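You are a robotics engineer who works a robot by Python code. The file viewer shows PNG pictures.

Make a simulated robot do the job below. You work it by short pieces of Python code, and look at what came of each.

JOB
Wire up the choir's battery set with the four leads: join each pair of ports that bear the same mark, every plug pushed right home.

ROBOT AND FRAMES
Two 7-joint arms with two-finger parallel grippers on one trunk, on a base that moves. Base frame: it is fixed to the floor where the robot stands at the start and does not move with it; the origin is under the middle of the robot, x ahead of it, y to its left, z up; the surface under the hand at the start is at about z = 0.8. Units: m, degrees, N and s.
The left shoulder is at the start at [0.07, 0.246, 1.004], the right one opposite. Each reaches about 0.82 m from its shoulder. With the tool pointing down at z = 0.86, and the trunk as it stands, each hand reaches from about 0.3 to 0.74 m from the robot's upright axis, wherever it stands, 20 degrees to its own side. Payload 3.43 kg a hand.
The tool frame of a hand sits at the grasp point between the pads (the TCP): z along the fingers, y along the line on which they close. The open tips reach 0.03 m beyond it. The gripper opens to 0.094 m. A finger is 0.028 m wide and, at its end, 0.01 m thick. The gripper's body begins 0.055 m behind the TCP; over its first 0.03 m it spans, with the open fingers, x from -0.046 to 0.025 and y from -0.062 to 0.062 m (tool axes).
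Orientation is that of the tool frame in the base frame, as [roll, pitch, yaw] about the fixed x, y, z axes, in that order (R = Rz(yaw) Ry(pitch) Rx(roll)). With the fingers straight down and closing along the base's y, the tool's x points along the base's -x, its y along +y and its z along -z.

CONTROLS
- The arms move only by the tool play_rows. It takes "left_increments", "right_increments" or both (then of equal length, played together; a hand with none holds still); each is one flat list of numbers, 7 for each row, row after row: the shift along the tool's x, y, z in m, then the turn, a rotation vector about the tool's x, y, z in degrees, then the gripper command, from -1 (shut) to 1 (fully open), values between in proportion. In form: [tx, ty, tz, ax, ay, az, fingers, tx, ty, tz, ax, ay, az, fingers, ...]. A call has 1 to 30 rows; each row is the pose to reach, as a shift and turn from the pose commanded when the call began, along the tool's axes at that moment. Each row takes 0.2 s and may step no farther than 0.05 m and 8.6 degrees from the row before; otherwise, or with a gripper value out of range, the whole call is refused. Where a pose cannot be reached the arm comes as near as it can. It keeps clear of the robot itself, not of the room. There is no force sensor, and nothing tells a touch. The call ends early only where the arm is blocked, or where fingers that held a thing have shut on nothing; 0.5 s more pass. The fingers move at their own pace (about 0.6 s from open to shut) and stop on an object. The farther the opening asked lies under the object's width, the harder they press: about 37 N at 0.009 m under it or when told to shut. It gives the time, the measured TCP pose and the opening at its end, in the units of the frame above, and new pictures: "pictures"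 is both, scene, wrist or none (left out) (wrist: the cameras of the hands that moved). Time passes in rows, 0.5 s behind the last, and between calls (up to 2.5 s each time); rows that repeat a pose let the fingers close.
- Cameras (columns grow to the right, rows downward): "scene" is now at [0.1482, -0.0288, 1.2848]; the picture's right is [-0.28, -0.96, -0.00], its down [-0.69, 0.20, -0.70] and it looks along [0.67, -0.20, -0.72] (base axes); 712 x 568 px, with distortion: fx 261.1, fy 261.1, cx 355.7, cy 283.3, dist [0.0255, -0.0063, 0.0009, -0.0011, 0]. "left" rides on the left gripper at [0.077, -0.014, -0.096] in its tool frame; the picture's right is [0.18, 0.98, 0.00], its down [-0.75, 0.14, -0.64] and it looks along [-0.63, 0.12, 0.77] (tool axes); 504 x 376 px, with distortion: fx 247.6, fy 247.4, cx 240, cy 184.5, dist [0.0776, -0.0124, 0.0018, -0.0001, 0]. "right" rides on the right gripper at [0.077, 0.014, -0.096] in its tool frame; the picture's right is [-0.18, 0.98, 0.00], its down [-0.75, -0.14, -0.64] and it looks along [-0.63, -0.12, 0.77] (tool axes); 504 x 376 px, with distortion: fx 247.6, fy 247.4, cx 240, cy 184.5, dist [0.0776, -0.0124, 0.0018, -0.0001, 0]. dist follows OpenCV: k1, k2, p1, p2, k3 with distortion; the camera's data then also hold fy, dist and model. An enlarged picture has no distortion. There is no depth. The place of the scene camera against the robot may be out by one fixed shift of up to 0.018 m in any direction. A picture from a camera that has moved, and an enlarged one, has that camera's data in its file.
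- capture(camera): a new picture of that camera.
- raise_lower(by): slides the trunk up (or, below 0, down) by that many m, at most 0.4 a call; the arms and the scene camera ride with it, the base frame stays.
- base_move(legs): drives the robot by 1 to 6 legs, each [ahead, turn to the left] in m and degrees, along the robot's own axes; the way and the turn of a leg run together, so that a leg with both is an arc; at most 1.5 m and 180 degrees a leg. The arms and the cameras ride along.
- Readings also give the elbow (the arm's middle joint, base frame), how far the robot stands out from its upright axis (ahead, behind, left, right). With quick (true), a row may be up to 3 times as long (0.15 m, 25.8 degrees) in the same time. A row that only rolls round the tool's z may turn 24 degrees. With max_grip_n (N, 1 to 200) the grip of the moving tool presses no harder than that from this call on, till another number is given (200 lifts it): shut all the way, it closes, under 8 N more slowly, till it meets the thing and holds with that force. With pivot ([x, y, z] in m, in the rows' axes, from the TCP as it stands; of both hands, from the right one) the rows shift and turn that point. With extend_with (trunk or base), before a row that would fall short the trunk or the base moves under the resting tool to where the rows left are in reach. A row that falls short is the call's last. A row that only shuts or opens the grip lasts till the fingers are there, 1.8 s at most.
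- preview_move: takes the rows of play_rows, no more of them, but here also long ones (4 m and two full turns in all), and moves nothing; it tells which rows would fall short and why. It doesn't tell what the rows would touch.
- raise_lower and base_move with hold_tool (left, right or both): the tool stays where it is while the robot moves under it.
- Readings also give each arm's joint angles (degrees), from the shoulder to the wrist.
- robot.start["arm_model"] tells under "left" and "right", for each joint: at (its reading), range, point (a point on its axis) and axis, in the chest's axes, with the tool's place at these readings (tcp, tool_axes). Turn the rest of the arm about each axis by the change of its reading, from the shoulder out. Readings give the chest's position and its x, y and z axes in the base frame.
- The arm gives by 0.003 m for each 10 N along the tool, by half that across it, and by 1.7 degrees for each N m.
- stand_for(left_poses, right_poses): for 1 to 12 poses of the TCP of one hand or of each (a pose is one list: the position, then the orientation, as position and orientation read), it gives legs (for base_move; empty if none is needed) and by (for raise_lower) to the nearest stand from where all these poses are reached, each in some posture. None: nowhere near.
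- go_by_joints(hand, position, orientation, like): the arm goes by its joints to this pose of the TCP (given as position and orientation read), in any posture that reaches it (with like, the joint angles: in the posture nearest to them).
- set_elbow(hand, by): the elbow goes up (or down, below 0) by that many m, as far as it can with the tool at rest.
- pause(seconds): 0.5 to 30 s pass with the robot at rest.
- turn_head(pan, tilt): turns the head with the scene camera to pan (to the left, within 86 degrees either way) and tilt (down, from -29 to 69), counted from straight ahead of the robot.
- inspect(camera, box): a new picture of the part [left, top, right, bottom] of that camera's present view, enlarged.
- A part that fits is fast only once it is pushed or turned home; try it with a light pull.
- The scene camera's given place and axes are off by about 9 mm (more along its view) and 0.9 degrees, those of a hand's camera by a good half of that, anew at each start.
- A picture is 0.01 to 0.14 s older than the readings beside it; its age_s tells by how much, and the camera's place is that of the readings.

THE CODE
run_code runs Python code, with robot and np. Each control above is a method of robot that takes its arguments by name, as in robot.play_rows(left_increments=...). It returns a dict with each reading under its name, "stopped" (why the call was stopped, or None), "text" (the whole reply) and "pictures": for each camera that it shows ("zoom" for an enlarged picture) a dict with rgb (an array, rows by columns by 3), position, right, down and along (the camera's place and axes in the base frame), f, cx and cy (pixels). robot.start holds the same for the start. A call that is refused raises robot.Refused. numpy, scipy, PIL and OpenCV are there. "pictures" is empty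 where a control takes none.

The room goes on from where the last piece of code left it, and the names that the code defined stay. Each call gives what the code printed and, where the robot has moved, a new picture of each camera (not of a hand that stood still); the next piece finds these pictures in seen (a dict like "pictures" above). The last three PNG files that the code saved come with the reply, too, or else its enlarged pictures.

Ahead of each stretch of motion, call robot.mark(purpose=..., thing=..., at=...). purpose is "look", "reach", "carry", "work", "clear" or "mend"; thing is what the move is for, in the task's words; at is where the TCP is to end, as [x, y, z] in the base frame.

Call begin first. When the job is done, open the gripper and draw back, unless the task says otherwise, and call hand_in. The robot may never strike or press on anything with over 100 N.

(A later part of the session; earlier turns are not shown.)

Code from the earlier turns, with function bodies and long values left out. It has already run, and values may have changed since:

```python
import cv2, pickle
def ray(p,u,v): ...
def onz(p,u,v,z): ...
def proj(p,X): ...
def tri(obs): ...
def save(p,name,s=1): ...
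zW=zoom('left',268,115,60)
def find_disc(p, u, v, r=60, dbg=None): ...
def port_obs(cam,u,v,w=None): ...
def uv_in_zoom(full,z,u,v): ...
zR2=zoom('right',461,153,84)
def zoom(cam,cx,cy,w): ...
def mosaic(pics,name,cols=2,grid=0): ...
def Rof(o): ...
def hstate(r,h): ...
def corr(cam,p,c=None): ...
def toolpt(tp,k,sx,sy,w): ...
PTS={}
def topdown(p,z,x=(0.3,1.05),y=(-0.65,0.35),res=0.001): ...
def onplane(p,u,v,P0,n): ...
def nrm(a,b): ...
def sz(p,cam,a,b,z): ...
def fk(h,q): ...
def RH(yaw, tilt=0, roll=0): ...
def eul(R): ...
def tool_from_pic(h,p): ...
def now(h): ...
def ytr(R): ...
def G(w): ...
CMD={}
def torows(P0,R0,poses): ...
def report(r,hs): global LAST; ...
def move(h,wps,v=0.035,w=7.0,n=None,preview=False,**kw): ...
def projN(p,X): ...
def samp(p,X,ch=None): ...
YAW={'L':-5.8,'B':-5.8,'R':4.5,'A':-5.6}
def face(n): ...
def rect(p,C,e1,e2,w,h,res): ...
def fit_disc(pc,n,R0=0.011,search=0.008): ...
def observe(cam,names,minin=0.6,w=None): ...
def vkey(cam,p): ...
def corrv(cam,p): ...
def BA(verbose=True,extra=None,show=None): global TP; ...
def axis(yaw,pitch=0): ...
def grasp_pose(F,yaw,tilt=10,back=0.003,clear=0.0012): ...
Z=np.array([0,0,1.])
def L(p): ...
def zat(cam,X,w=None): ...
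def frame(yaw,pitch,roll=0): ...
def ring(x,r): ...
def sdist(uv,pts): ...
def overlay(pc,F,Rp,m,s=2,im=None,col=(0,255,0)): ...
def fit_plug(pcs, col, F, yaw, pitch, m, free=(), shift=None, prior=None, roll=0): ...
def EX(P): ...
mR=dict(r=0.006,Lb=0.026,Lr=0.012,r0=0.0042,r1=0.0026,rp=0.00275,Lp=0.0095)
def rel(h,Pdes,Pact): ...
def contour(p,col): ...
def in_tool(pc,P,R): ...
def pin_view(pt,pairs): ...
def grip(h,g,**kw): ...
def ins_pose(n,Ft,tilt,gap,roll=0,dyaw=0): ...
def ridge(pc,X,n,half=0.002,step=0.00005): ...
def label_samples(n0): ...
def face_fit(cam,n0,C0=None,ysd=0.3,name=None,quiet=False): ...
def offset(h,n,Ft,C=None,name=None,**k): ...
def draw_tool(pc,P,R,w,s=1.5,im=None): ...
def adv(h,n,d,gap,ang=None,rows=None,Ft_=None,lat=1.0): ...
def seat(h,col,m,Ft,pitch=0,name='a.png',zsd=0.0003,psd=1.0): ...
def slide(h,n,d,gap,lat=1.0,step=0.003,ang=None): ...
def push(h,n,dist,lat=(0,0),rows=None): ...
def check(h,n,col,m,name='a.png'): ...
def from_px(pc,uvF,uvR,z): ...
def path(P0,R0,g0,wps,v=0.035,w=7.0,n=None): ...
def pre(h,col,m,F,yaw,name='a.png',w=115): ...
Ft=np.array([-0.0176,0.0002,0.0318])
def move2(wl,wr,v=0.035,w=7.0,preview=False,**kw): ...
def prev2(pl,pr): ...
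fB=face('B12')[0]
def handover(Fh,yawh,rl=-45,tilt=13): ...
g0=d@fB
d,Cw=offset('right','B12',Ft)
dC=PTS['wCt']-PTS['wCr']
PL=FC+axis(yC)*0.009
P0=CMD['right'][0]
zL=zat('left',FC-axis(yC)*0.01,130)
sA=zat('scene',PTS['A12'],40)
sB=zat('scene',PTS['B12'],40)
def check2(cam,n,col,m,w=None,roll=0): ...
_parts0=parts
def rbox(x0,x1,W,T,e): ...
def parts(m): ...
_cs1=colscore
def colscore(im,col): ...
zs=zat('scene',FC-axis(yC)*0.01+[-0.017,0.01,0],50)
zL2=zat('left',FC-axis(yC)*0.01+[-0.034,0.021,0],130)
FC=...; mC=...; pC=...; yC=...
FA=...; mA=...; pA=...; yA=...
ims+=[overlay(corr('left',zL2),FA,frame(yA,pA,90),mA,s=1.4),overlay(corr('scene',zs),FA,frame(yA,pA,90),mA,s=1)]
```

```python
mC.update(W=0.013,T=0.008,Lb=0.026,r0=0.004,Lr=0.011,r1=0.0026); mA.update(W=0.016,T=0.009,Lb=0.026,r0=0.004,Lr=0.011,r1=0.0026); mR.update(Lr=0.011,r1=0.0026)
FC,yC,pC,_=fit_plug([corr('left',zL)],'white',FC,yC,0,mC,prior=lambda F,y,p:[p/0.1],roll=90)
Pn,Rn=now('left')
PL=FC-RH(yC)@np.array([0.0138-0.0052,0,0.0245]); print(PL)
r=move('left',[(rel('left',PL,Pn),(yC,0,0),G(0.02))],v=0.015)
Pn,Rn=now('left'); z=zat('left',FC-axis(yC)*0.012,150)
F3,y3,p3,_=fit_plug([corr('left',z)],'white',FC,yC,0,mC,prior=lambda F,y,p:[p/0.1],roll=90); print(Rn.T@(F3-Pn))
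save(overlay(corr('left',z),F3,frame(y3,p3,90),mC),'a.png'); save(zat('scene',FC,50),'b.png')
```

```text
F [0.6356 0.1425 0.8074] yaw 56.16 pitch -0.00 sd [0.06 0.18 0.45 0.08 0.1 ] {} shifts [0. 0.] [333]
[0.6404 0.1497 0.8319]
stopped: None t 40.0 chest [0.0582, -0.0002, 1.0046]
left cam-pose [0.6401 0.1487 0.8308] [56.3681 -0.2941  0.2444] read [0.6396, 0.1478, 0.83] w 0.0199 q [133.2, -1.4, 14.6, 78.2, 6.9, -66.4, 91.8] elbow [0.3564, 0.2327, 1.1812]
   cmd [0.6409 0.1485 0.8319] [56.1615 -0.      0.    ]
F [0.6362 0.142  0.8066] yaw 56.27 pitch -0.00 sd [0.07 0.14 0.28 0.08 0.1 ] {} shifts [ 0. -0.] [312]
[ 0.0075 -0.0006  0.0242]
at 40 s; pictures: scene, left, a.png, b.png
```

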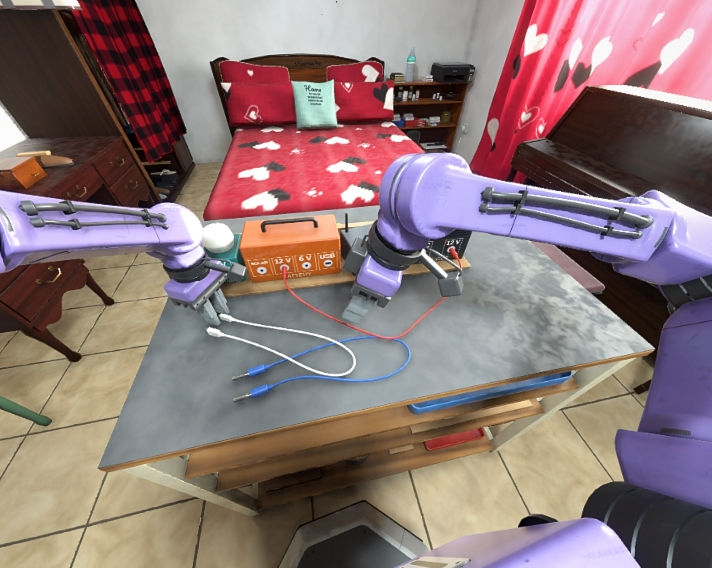

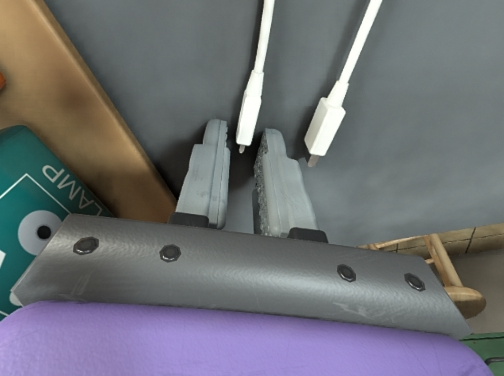

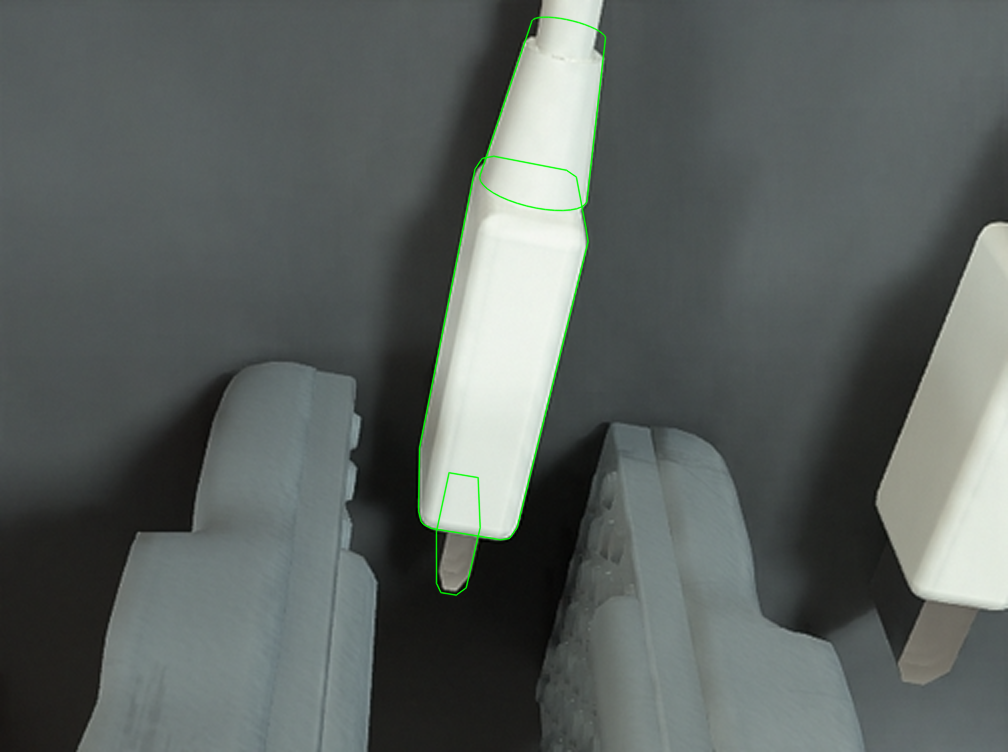

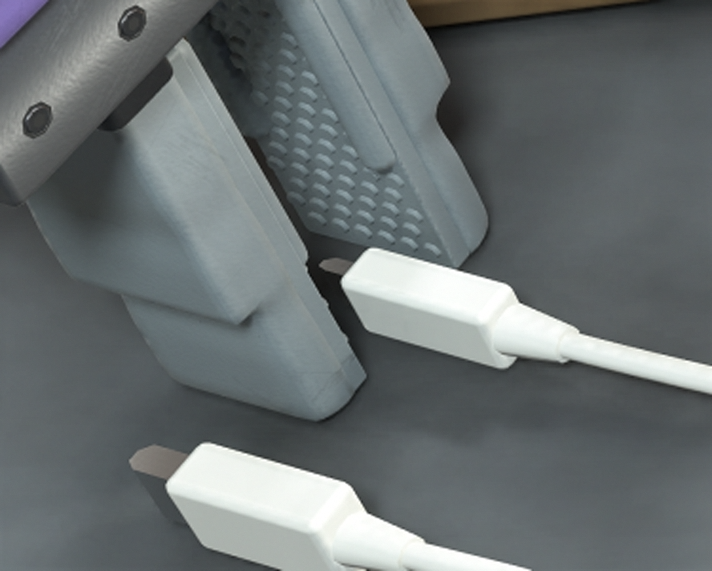

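```python
r=grip('left',-1)
FtL=np.array([0.0075,0,0.0242])
if r['left_width']>0.004:
    Pw=np.array([0.62,0.28,1.21])
    robot.mark(purpose='carry',thing='white lead, lifted off the blue lead',at=L(Pw))
    P0=CMD['left'][0]
    r=move('left',[(P0+0.04*Z,(yC,0,0),-1),(np.array([0.63,0.2,1.03]),(60,0,-25),-1),(Pw,(65,0,-45),-1)])
    Pn,Rn=now('left'); z=zat('left',Pn+Rn@(FtL+[0.012,0,0]),150)
    save(overlay(corr('left',z),Pn+Rn@FtL,Rn@np.diag([-1.,1,-1])@frame(0,0,90),mC),'a.png'); save(zoom('scene',260,350,150),'b.png')
```

```text
stopped: None t 40.5 chest [0.0582, -0.0002, 1.0046]
left cam-pose [0.6401 0.1485 0.8308] [56.366  -0.2651  0.2018] read [0.6396, 0.1476, 0.83] w 0.0069 q [133.2, -1.4, 14.6, 78.2, 6.8, -66.3, 91.8] elbow [0.3564, 0.2327, 1.1812]
   cmd [0.6409 0.1485 0.8319] [56.1615 -0.      0.    ]
stopped: None t 43.8 chest [0.0582, 0.0, 1.0043]
left cam-pose [0.6199 0.2831 1.2076] [ 64.948   -0.0485 -44.4494] read [0.6208, 0.2815, 1.2073] w 0.0069 q [169.4, 39.9, 31.7, 81.7, -15.6, -73.1, 103.2] elbow [0.1937, 0.4198, 1.2284]
   cmd [0.62 0.28 1.21] [ 65.   0. -45.]
at 44 s; pictures: scene, left, a.png, b.png
```

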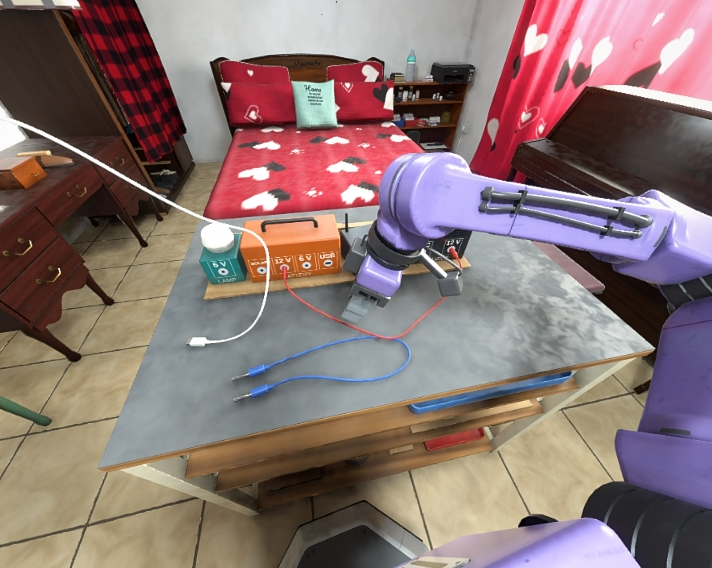

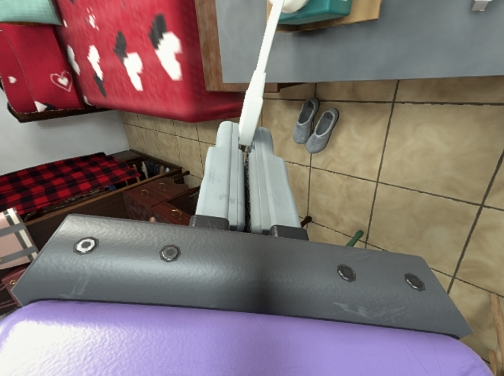

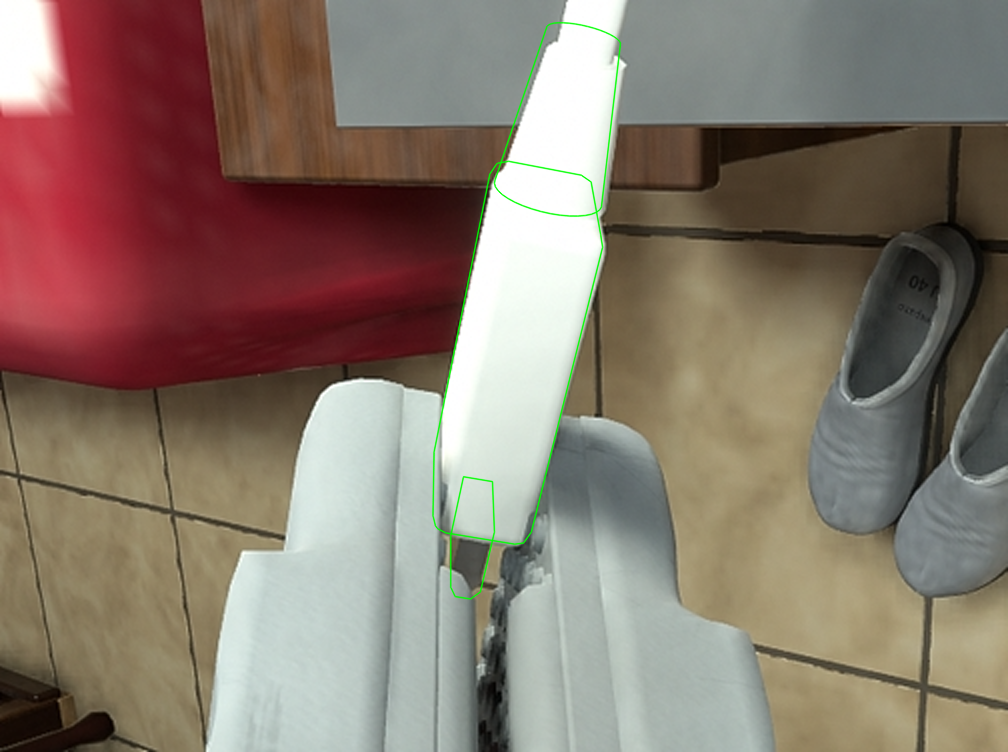

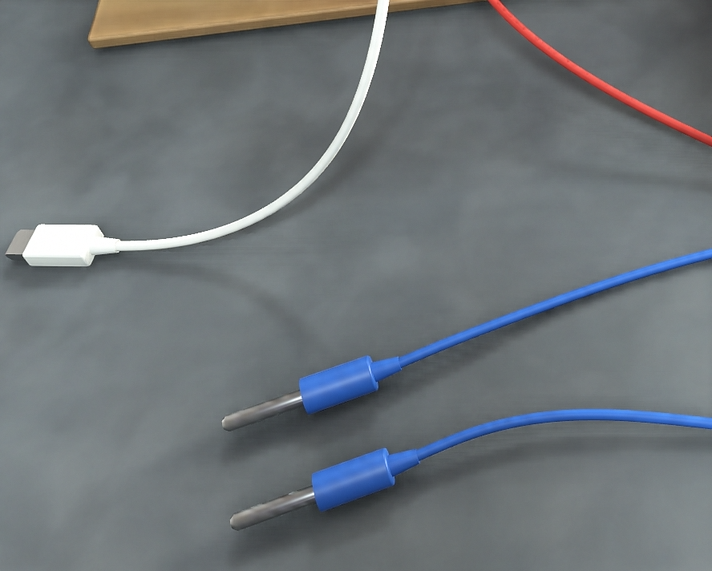

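```python
pl=corr('left',seen['left']); pfloor=pl
print('slippers',[onz(pl,*uv,0.02) for uv in((315,100),(298,142),(333,110),(310,152))],'green',onz(pl,360,232,0),'stool',onz(pl,467,272,0),'desk',onz(pl,310,218,0),'bed',onz(pl,240,115,0))
rp=robot.capture(camera='right')['pictures']['right']; save(rp,'a.png',2)
sc=corr('scene',robot.capture(camera='scene')['pictures']['scene'])
im=cv2.resize(rp['rgb'].astype(np.uint8),None,fx=2,fy=2,interpolation=cv2.INTER_CUBIC)
for uv in((245,333),(264,303),(268,260),(250,232)):
    o,d=ray(sc,*uv)
    for x in(0.45,0.5,0.55,0.6):
        X=o+d*(x-o[0])/d[0]; q=proj(corr('right',rp),X)*2; cv2.circle(im,(int(q[0]),int(q[1])),3,(0,255,0),-1); cv2.putText(im,str(x),(int(q[0]),int(q[1])-5),0,0.4,(255,255,0))
        if x==0.55: print(X)
save(im,'a.png')
mB=dict(r=0.007,Lb=0.026,Lr=0.011,r0=0.004,r1=0.0026,rp=0.003175,Lp=0.030)
zs=zat('scene',np.array([0.465,0.07,0.807]),60); pc=corr('scene',zs); BL={}
im=None
for n in('b1','b2'):
    d_=PTS[n+'t']-PTS[n+'r']; y=np.degrees(np.arctan2(d_[1],d_[0]))
    F,y,p,mm=fit_plug([pc],'blue',PTS[n+'t']-axis(y)*0.03,y,0,mB,free=('r',),prior=lambda F,y,p:[p/0.1,(F[2]-0.807)/0.0001]); BL[n]=(F,y); im=overlay(pc,F,frame(y,0),mB,s=1,im=im)
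save(im,'b.png')
```

```text
slippers [array([1.2292, 0.3807, 0.02  ]), array([1.3403, 0.6119, 0.02  ]), array([1.1311, 0.4348, 0.02  ]), array([1.263 , 0.6668, 0.02  ])] green [0.9757 1.122  0.    ] stool [0.5353 1.1623 0.    ] desk [1.2869 1.1291 0.    ] bed [1.8155 0.4519 0.    ]
[0.55   0.0834 0.8389]
[0.55   0.0324 0.9101]
[0.55   0.0054 1.0027]
[0.55   0.0179 1.056 ]
F [0.4817 0.0843 0.807 ] yaw 96.10 pitch 0.00 sd [0.07 0.05 0.1  0.13 0.1 ] {'r': np.float64(6.93)} shifts [ 0. -0.] [273]
F [0.4422 0.0804 0.807 ] yaw 95.57 pitch -0.00 sd [0.06 0.05 0.1  0.12 0.1 ] {'r': np.float64(6.91)} shifts [ 0.     -0.0001] [291]
at 44 s; pictures: a.png, b.png
```

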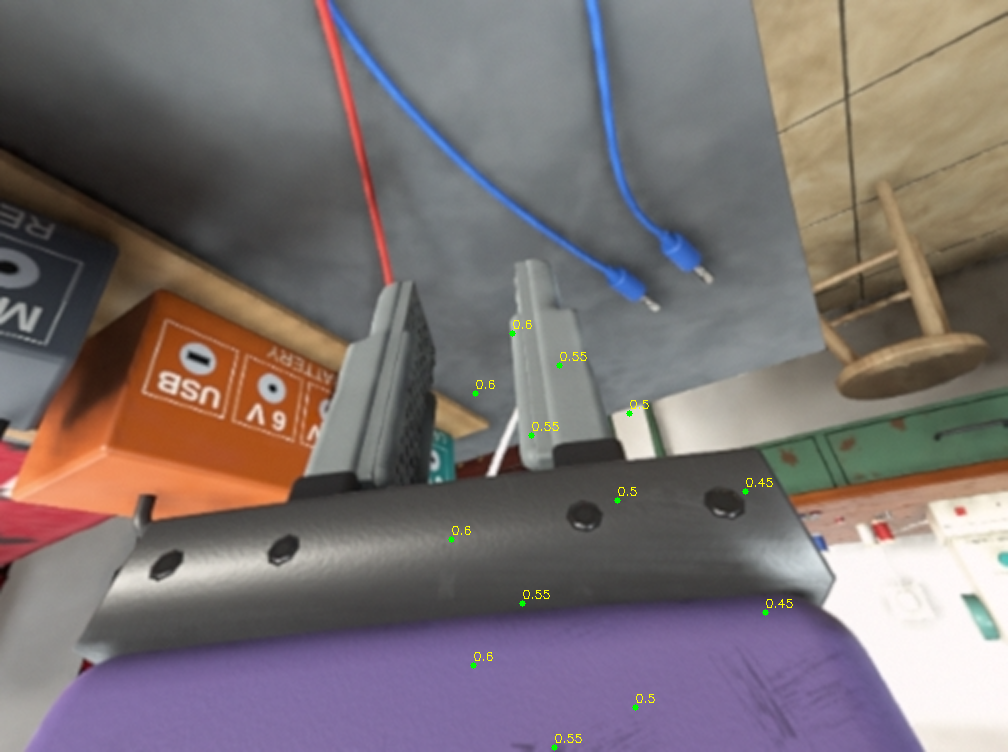

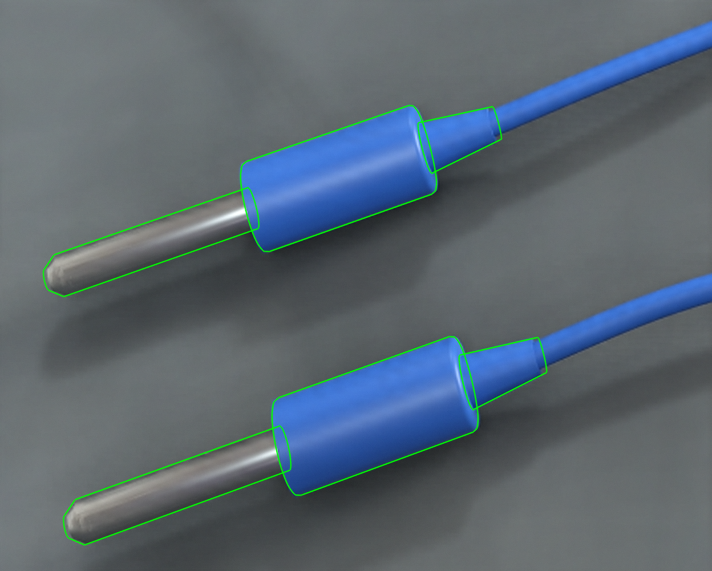

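```python
F1,y1=BL['b1']; Pg=grasp_pose(F1,y1,tilt=21,back=0.0035,clear=0.0008)
robot.mark(purpose='reach',thing='blue lead, first plug',at=L(Pg))
r=move('right',[(Pg-axis(y1)*0.04+0.06*Z,(y1-6,21,0),G(0.028)),(Pg+0.018*Z-axis(y1)*0.005,(y1,21,0),G(0.028))])
F2,y2,_=pre('right','blue',mB,F1,y1)
```

```text
stopped: None t 46.1 chest [0.0586, 0.0004, 1.0033]
right cam-pose [0.4861 0.0526 0.8519] [96.083  21.0797  0.3673] read [0.4857, 0.0523, 0.8514] w 0.0298 q [95.5, 24.4, 88.4, 103.9, -54.7, -82.3, 5.7] elbow [0.4013, -0.3373, 1.0285]
   cmd [0.4852 0.0524 0.8518] [96.0981 21.      0.    ]
F [0.4815 0.0839 0.8071] yaw 96.22 pitch 0.03 sd [0.04 0.26 0.2  0.11 0.1 ] {} shifts [0.     0.0001] [272]
F in tool [-0.0134  0.001   0.0532] ahead of corner 8.0 rear corner over table 18.8
at 46 s; pictures: scene, right, a.png
```

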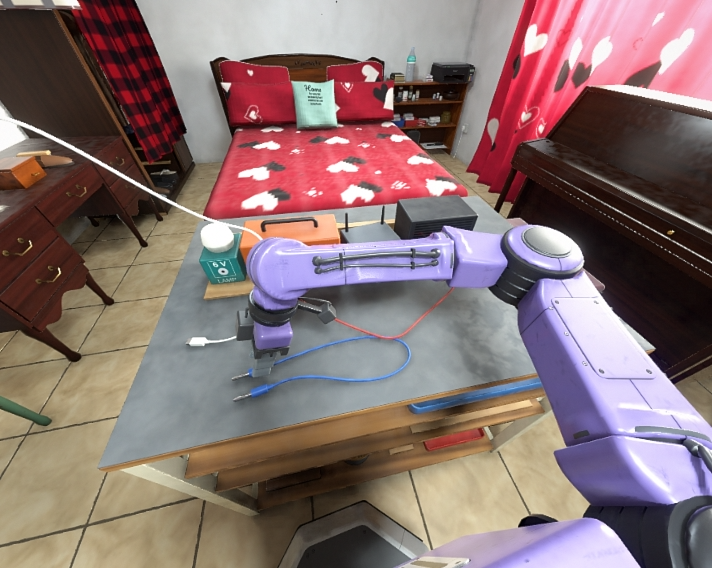

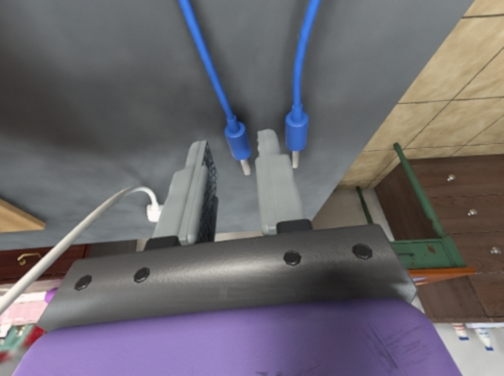

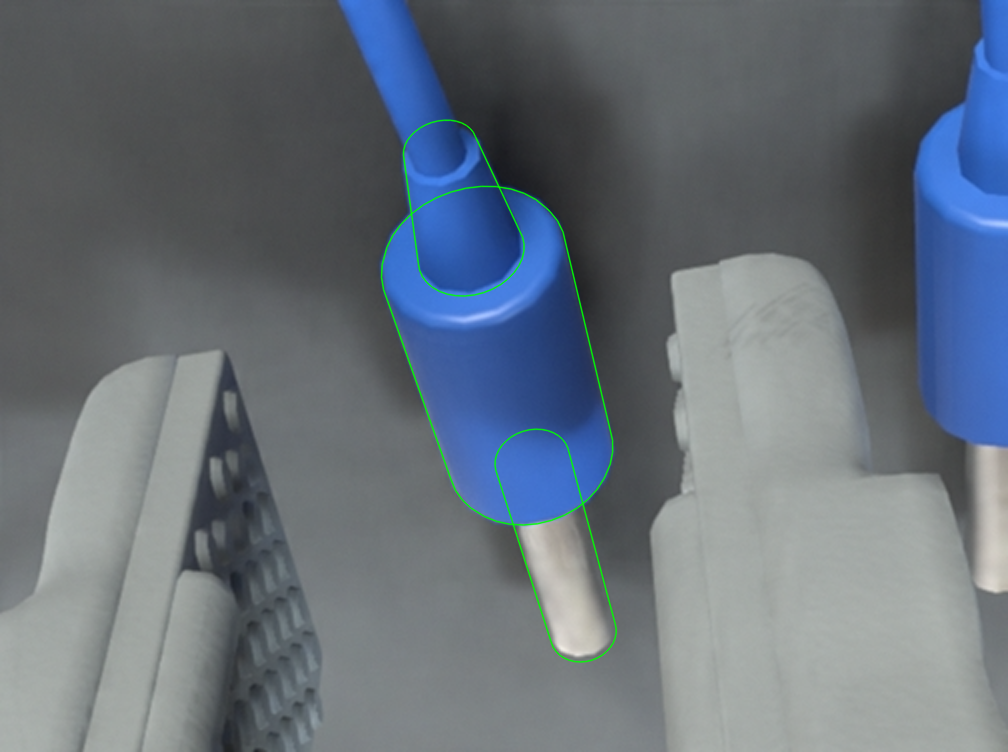

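```python
Pn,Rn=now('right')
Pg=rel('right',grasp_pose(F2,y2,tilt=21,back=0.0035,clear=F2[2]-0.807+0.0005),Pn)
r=move('right',[(Pg,(y2,21,0),G(0.026))],v=0.012)
F3,y3,Ft=pre('right','blue',mB,F2,y2)
Pn,Rn=now('right'); fc=Pn+Rn@[-0.0138,0,0.03]; rc=Pn+Rn@[0.0138,0,0.03]
if 0.0025<(F3-fc)@axis(y3)<0.0055 and rc[2]-F3[2]+0.007<0.0015:
    r=grip('right',-1); Ft[1]=0
    seat('right','blue',mB,Ft,psd=0.3,zsd=0.0002)
zs=zat('scene',F3+0.03*Z,100); save(zs,'b.png')
```

```text
stopped: None t 47.2 chest [0.0584, 0.0005, 1.0033]
right cam-pose [0.4838 0.0571 0.8335] [96.0633 21.0358  0.3193] read [0.4838, 0.0569, 0.8322] w 0.0267 q [92.2, 23.6, 88.9, 103.8, -58.2, -82.0, 6.4] elbow [0.4058, -0.3325, 1.0164]
   cmd [0.4835 0.0568 0.8334] [96.2161 21.      0.    ]
F [0.4811 0.0837 0.807 ] yaw 96.32 pitch 0.03 sd [0.04 0.25 0.17 0.11 0.1 ] {} shifts [0.     0.0001] [273]
F in tool [-0.0155 -0.0002  0.0343] ahead of corner 3.1 rear corner over table 0.5
stopped: None t 47.7 chest [0.0585, 0.0004, 1.0033]
right cam-pose [0.4838 0.0571 0.8335] [96.0591 21.0378  0.3245] read [0.4838, 0.0569, 0.8322] w 0.0123 q [92.2, 23.6, 88.9, 103.8, -58.2, -82.0, 6.4] elbow [0.4058, -0.3325, 1.0164]
   cmd [0.4835 0.0568 0.8334] [96.2161 21.      0.    ]
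F [0.4809 0.084  0.8072] yaw 96.09 pitch 0.11 sd [0.09 0.2  0.14 0.16 0.24] {} shifts [0.     0.0002] [214]
seat [-0.0158 -0.      0.0343] was [-0.0155  0.      0.0343]
at 48 s; pictures: scene, right, a.png, b.png
```

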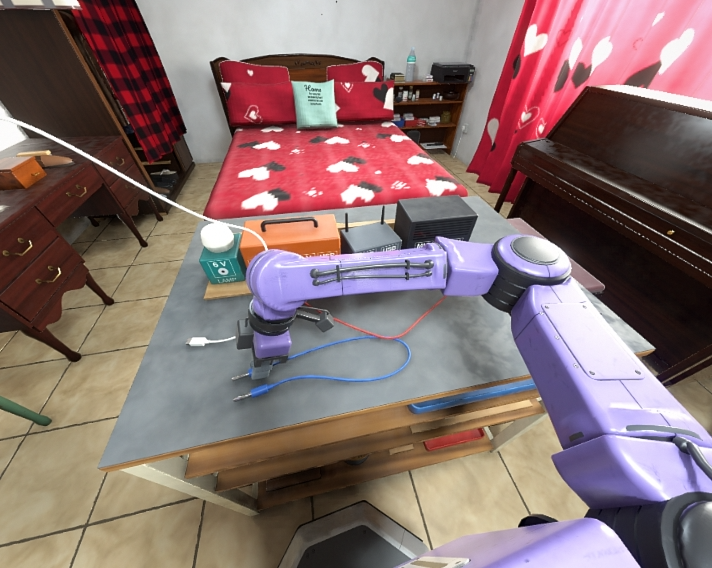

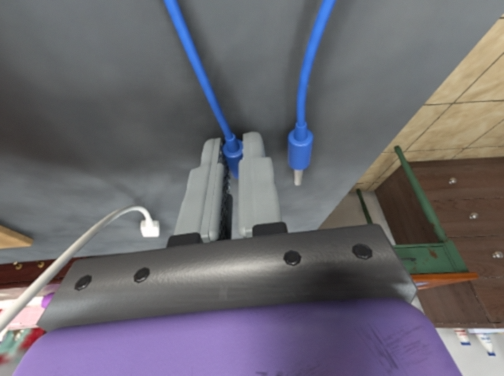

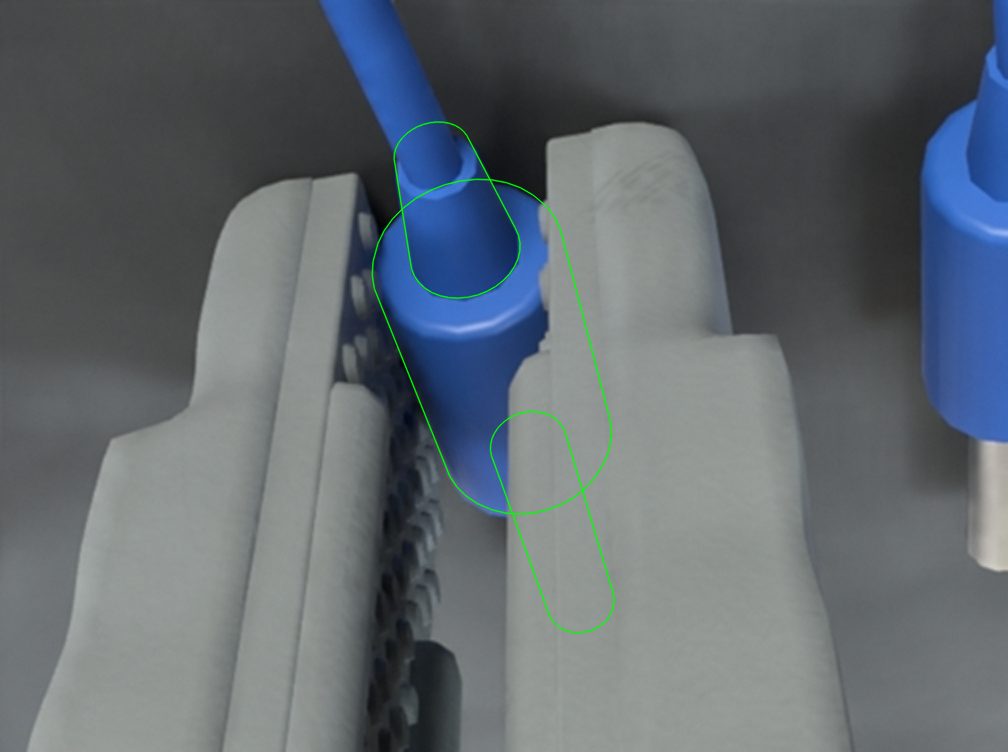

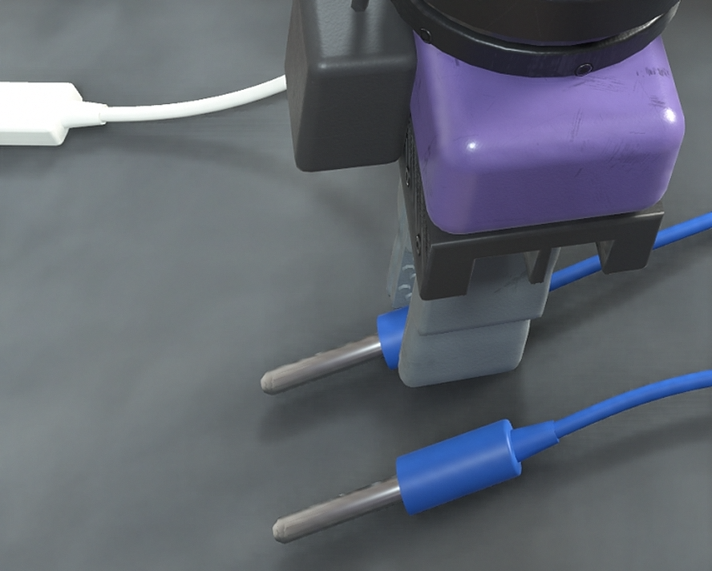

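```python
Ft=np.array([-0.0157,0.0,0.0343]); fA=face('Am')[0]
Pp=ins_pose('Am',Ft,21,0.035)+[0.001,0,0.0005]
robot.mark(purpose='carry',thing='blue lead, first plug to amplifier MIC',at=L(Pp))
r=move('right',[(np.array([0.472,0.045,0.885]),(95,21,0),-1),(np.array([0.455,-0.08,1.0]),(70,21,0),-1),(np.array([0.52,-0.26,0.98]),(22,21,0),-1),(Pp-fA*0.02+0.006*Z,(-5,21,0),-1),(Pp,(-6.0,21,0),-1)])
seat('right','blue',mB,Ft)
d,Cw=offset('right','Am',Ft)
save(check2('right','A12','red',mR),'b.png'); save(zat('scene',Cw-fA*0.02,70),'c.png')
```

```text
stopped: None t 52.4 chest [0.0588, -0.0008, 1.0037]
right cam-pose [ 0.6111 -0.3473  0.8758] [-6.0886 21.0742  0.0487] read [0.6105, -0.3481, 0.8748] w 0.0123 q [109.8, 69.5, 74.7, 105.3, -70.0, -90.1, 69.3] elbow [0.2513, -0.5086, 1.0418]
   cmd [ 0.6108 -0.3457  0.8763] [-6. 21.  0.]
F [ 0.6384 -0.3502  0.8495] yaw -5.90 pitch 0.74 sd [0.3  0.1  0.19 0.15 0.38] {} shifts [ 0.0001 -0.    ] [277]
seat [-0.0162 -0.      0.0344] was [-0.0157  0.      0.0343]
right Am offset mm [ 1.3698 -0.9487  0.3485] rot [-0.0813 -0.1564 -0.144 ] sd [0.19 0.04 0.09] inl 226 / 231 rms 0.090
port - plug front: fwd 35.03 right -0.60 up 0.22 mm hand [-6.0847 21.0745  0.0554] face yaw -6.24
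F [ 0.6647 -0.4328  0.8498] yaw -4.73 pitch 2.59 sd [0.15 0.09 0.07 0.2  0.21] {} shifts [0.0004 0.0001] [414]
   right A12 gap -0.61 right 0.04 up -0.01
at 52 s; pictures: scene, right, a.png, b.png, c.png
```

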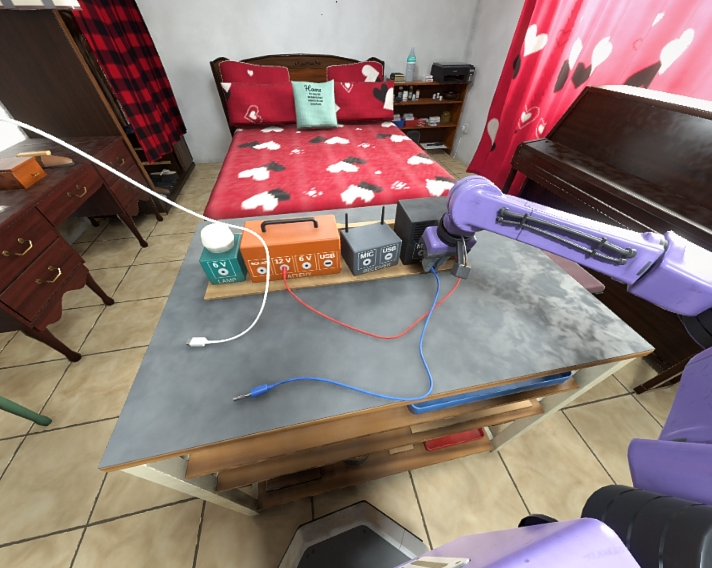

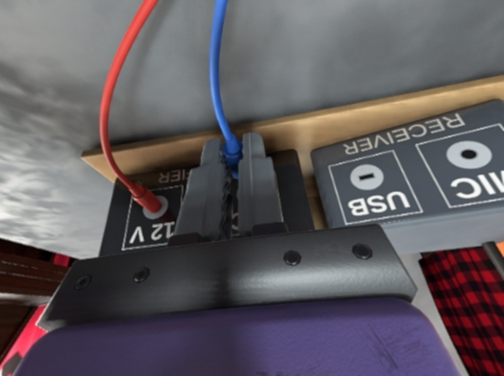

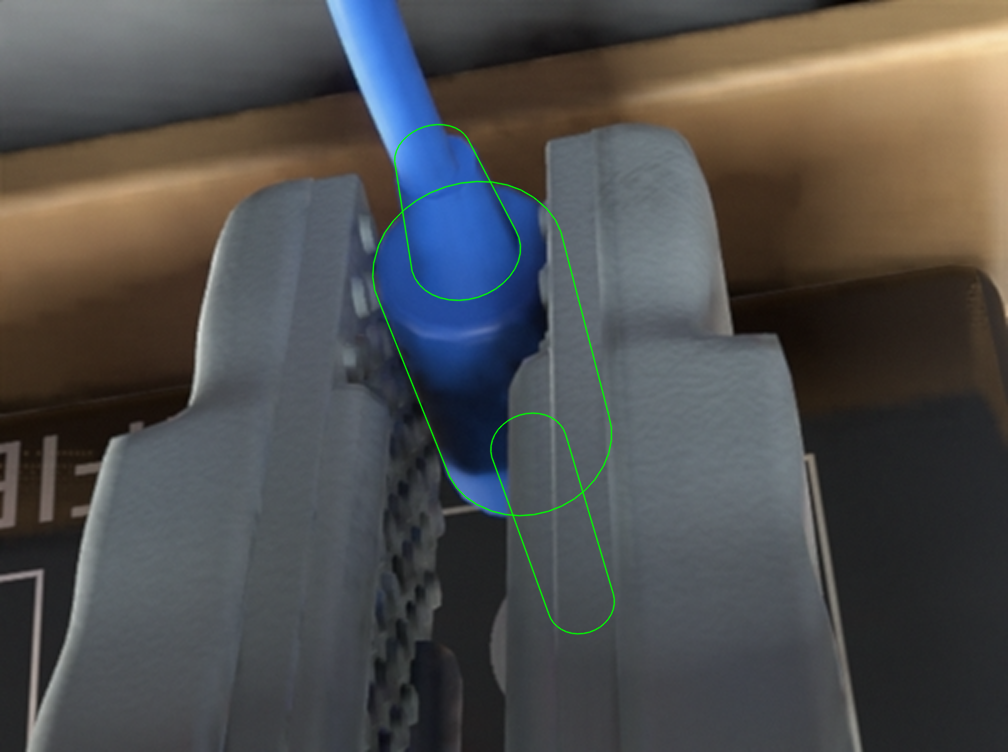

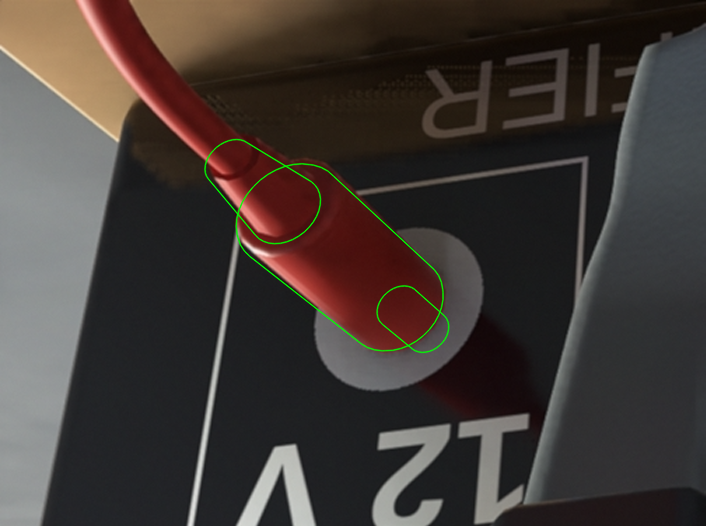

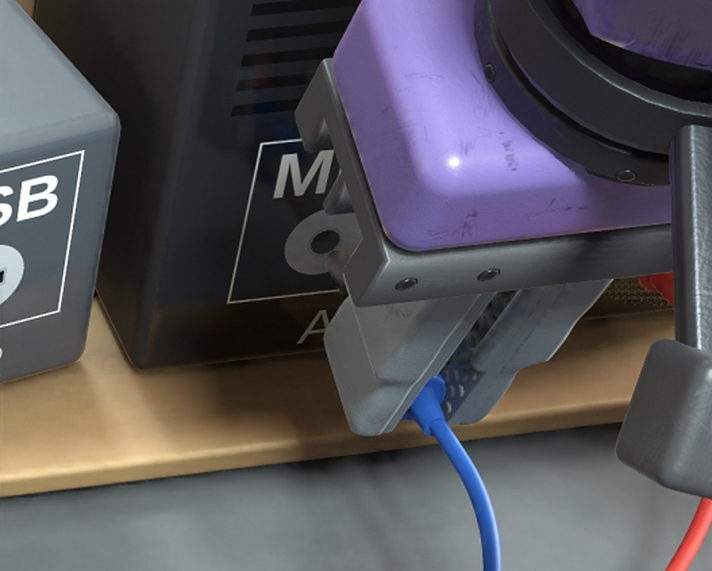

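```python
observe('right',['Rm','Ru']); CR,rotR=face_fit('right','Ru',ysd=3); print(YAW['R']+rotR[2])
robot.mark(purpose='work',thing='push blue plug home in amplifier MIC',at=L(CMD['right'][0]+d))
r=slide('right','Am',d,0.024)
d,Cw=offset('right','Am',Ft)
if d@fA<0.027 and np.linalg.norm(d-(d@fA)*fA)<0.001:
    r=push('right','Am',0.022,rows=5)
    d,Cw=offset('right','Am',Ft)
seat('right','blue',mB,Ft)
```

```text
right Rm [ 0.1129 -1.1486  0.9514] r 10.55 inl 1.00 
right Ru [ 0.1011 -1.0284  0.9417] r 10.61 inl 1.00 
right Ru offset mm [ 0.767  -0.8903  0.5642] rot [ 0.0753 -0.0736 -0.0052] sd [0.1  0.04 0.05] inl 411 / 411 rms 0.050
5.608844311962013
stopped: None t 53.8 chest [0.0586, -0.0009, 1.0038]
right cam-pose [ 0.6205 -0.347   0.877 ] [-6.2338 21.2367 -0.0032] read [0.62, -0.3467, 0.8762] w 0.0123 q [109.6, 67.7, 74.5, 102.8, -69.9, -89.4, 68.5] elbow [0.2613, -0.5012, 1.0394]
   cmd [ 0.6219 -0.3462  0.8765] [-6. 21.  0.]
right Am offset mm [ 1.4246 -1.1929  0.4688] rot [-0.0927 -0.1696 -0.2676] sd [0.2  0.08 0.1 ] inl 229 / 234 rms 0.083
port - plug front: fwd 25.72 right 0.78 up -0.85 mm hand [-6.2338 21.2367 -0.0032] face yaw -6.36
F [ 0.6477 -0.35    0.8508] yaw -6.13 pitch 0.67 sd [0.3  0.11 0.19 0.15 0.36] {} shifts [ 0. -0.] [263]
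seat [-0.016  -0.      0.0344] was [-0.0157  0.      0.0343]
at 54 s; pictures: scene, right, a.png
```

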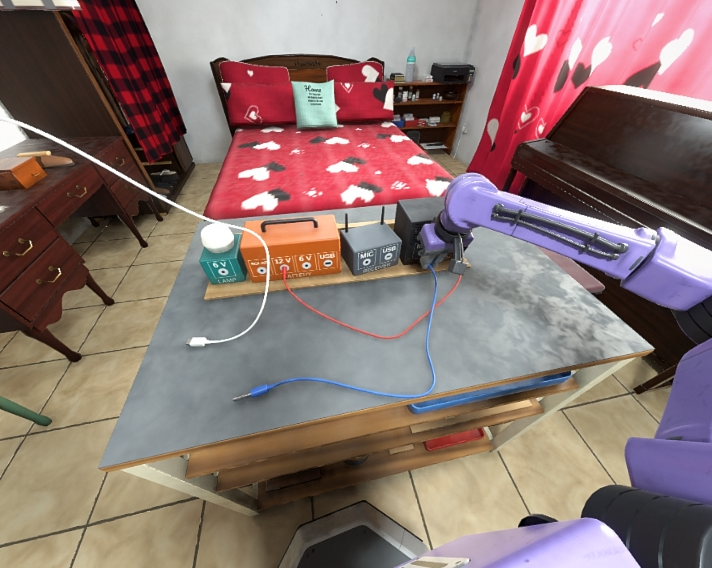

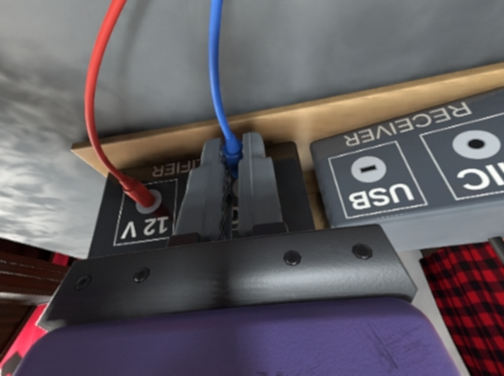

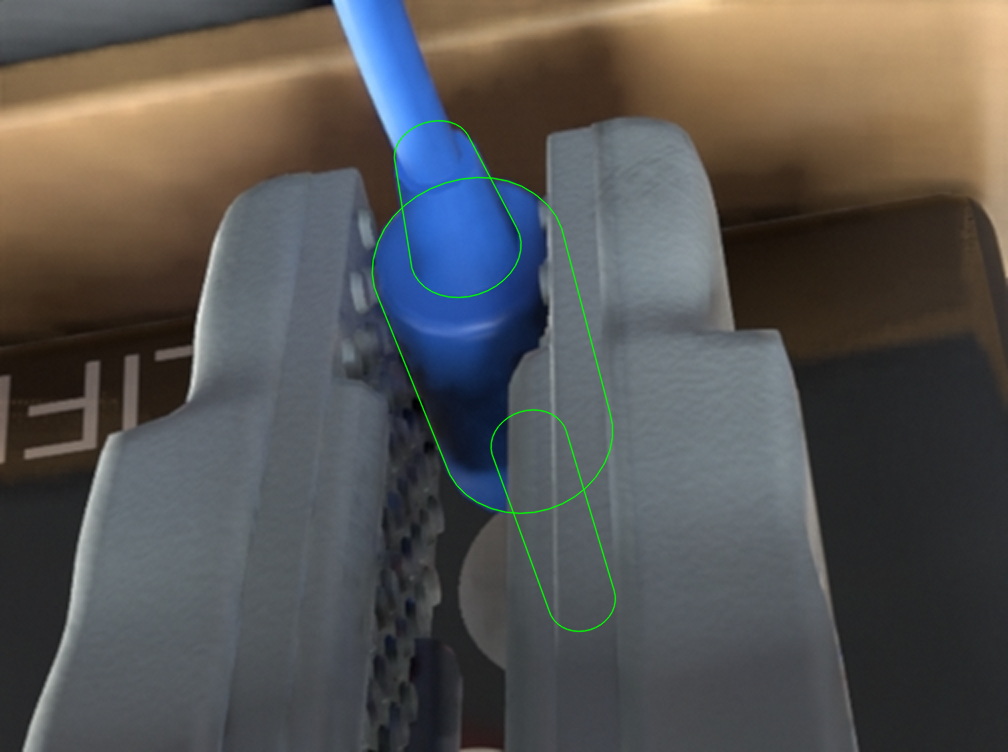

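```python
r=push('right','Am',0.010,lat=(0.0006,-0.0006),rows=3)
d,Cw=offset('right','Am',Ft)
if d@fA<0.019:
    f,e1,e2=face('Am')
    r=push('right','Am',0.014,lat=(d@e1*0.6,d@e2*0.6),rows=4)
    d,Cw=offset('right','Am',Ft)
seat('right','blue',mB,Ft)
```

```text
stopped: None t 54.7 chest [0.058, 0.0002, 1.0056]
right cam-pose [ 0.631  -0.3473  0.8764] [-6.1325 21.1968 -0.0302] read [0.6295, -0.3487, 0.8755] w 0.0123 q [109.3, 66.1, 74.4, 100.2, -69.6, -88.7, 67.0] elbow [0.2682, -0.5005, 1.0452]
   cmd [ 0.6317 -0.3479  0.8759] [-6. 21.  0.]
right Am offset mm [ 2.9883 -0.545  -0.392 ] rot [-0.1407 -0.0687 -0.3168] sd [0.22 0.1  0.1 ] inl 212 / 217 rms 0.073
port - plug front: fwd 16.74 right 0.78 up -1.13 mm hand [-6.1325 21.1968 -0.0302] face yaw -6.41
stopped: None t 55.9 chest [0.0561, 0.0008, 1.004]
right cam-pose [ 0.6412 -0.3488  0.875 ] [-6.0213 20.9316  0.0583] read [0.6407, -0.3502, 0.8752] w 0.0123 q [108.9, 64.0, 74.2, 96.9, -69.0, -88.1, 65.5] elbow [0.2751, -0.4927, 1.0446]
   cmd [ 0.6456 -0.3499  0.8752] [-6. 21.  0.]
right Am offset mm [ 1.8633 -0.5202 -1.9512] rot [-0.0727 -0.1197 -0.1797] sd [0.17 0.09 0.1 ] inl 214 / 222 rms 0.074
port - plug front: fwd 5.37 right 0.60 up -1.15 mm hand [-6.0213 20.9316  0.0583] face yaw -6.27
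F [ 0.6684 -0.3515  0.8485] yaw -5.66 pitch 0.26 sd [0.31 0.13 0.22 0.19 0.56] {} shifts [ 0.0001 -0.0001] [230]
seat [-0.0161  0.0001  0.0345] was [-0.0157  0.      0.0343]
at 56 s; pictures: scene, right, a.png
```

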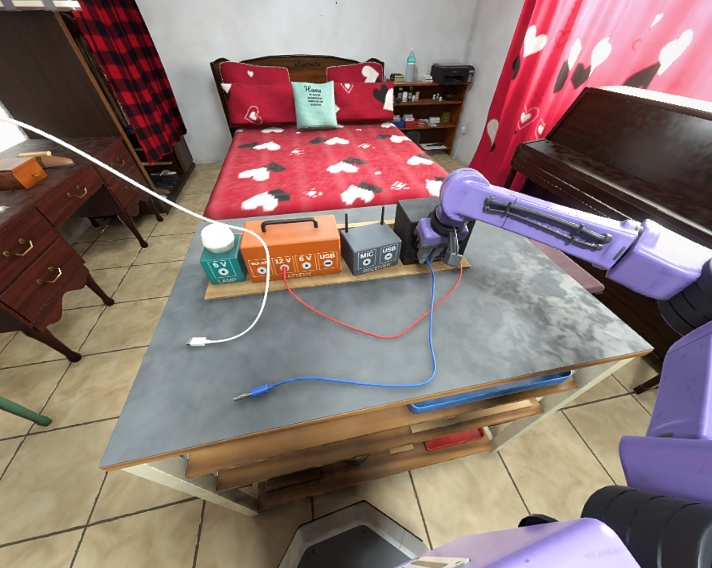

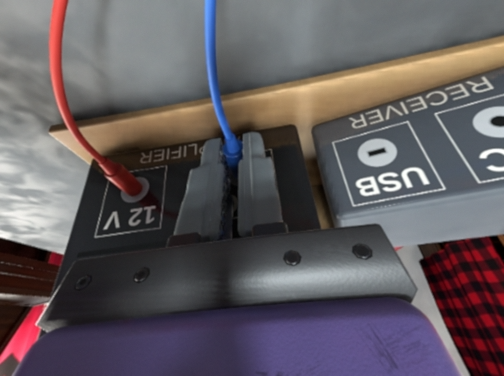

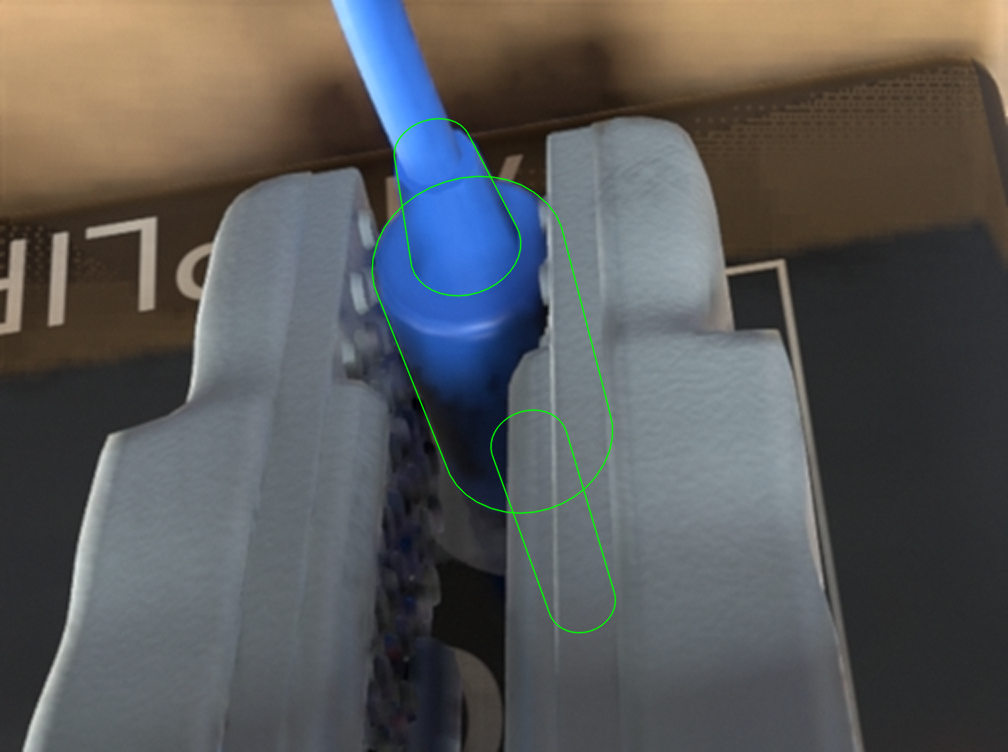

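```python
r=push('right','Am',0.0065,lat=(-0.0007,0.001),rows=3)
d,Cw=offset('right','Am',Ft)
def offset2(h,n,Ft,others):
    P,R=now(h); f,e1,e2=face(n)
    for o in others:
        C,_=face_fit(h,o,quiet=True); d=C-PTS[o]+PTS[n]-(P+R@Ft); print('  via',o,np.round(np.array([f,e1,e2])@d*1e3,2))
offset2('right','Am',Ft,['Ru'])
seat('right','blue',mB,Ft)
```

```text
stopped: None t 56.9 chest [0.0547, 0.0004, 1.0042]
right cam-pose [ 0.6461 -0.349   0.8771] [-5.9904 20.4733 -0.0044] read [0.6444, -0.3504, 0.8764] w 0.0123 q [108.8, 62.8, 74.1, 95.0, -68.2, -88.1, 64.6] elbow [0.279, -0.49, 1.0459]
   cmd [ 0.6521 -0.3498  0.8762] [-6. 21.  0.]
right Am offset mm [ 1.859  -0.0664 -0.0972] rot [-0.1098 -0.0871 -0.0994] sd [0.16 0.09 0.1 ] inl 212 / 227 rms 0.071
port - plug front: fwd 0.65 right 0.41 up -1.10 mm hand [-5.9842 20.4539 -0.0049] face yaw -6.19
  via Ru [-0.18  0.28 -0.84]
F [ 0.6731 -0.3519  0.8504] yaw -5.76 pitch 0.03 sd [0.31 0.13 0.22 0.19 0.56] {} shifts [ 0.0001 -0.0001] [218]
seat [-0.0161  0.      0.0344] was [-0.0157  0.      0.0343]
at 57 s; pictures: scene, right, a.png
```

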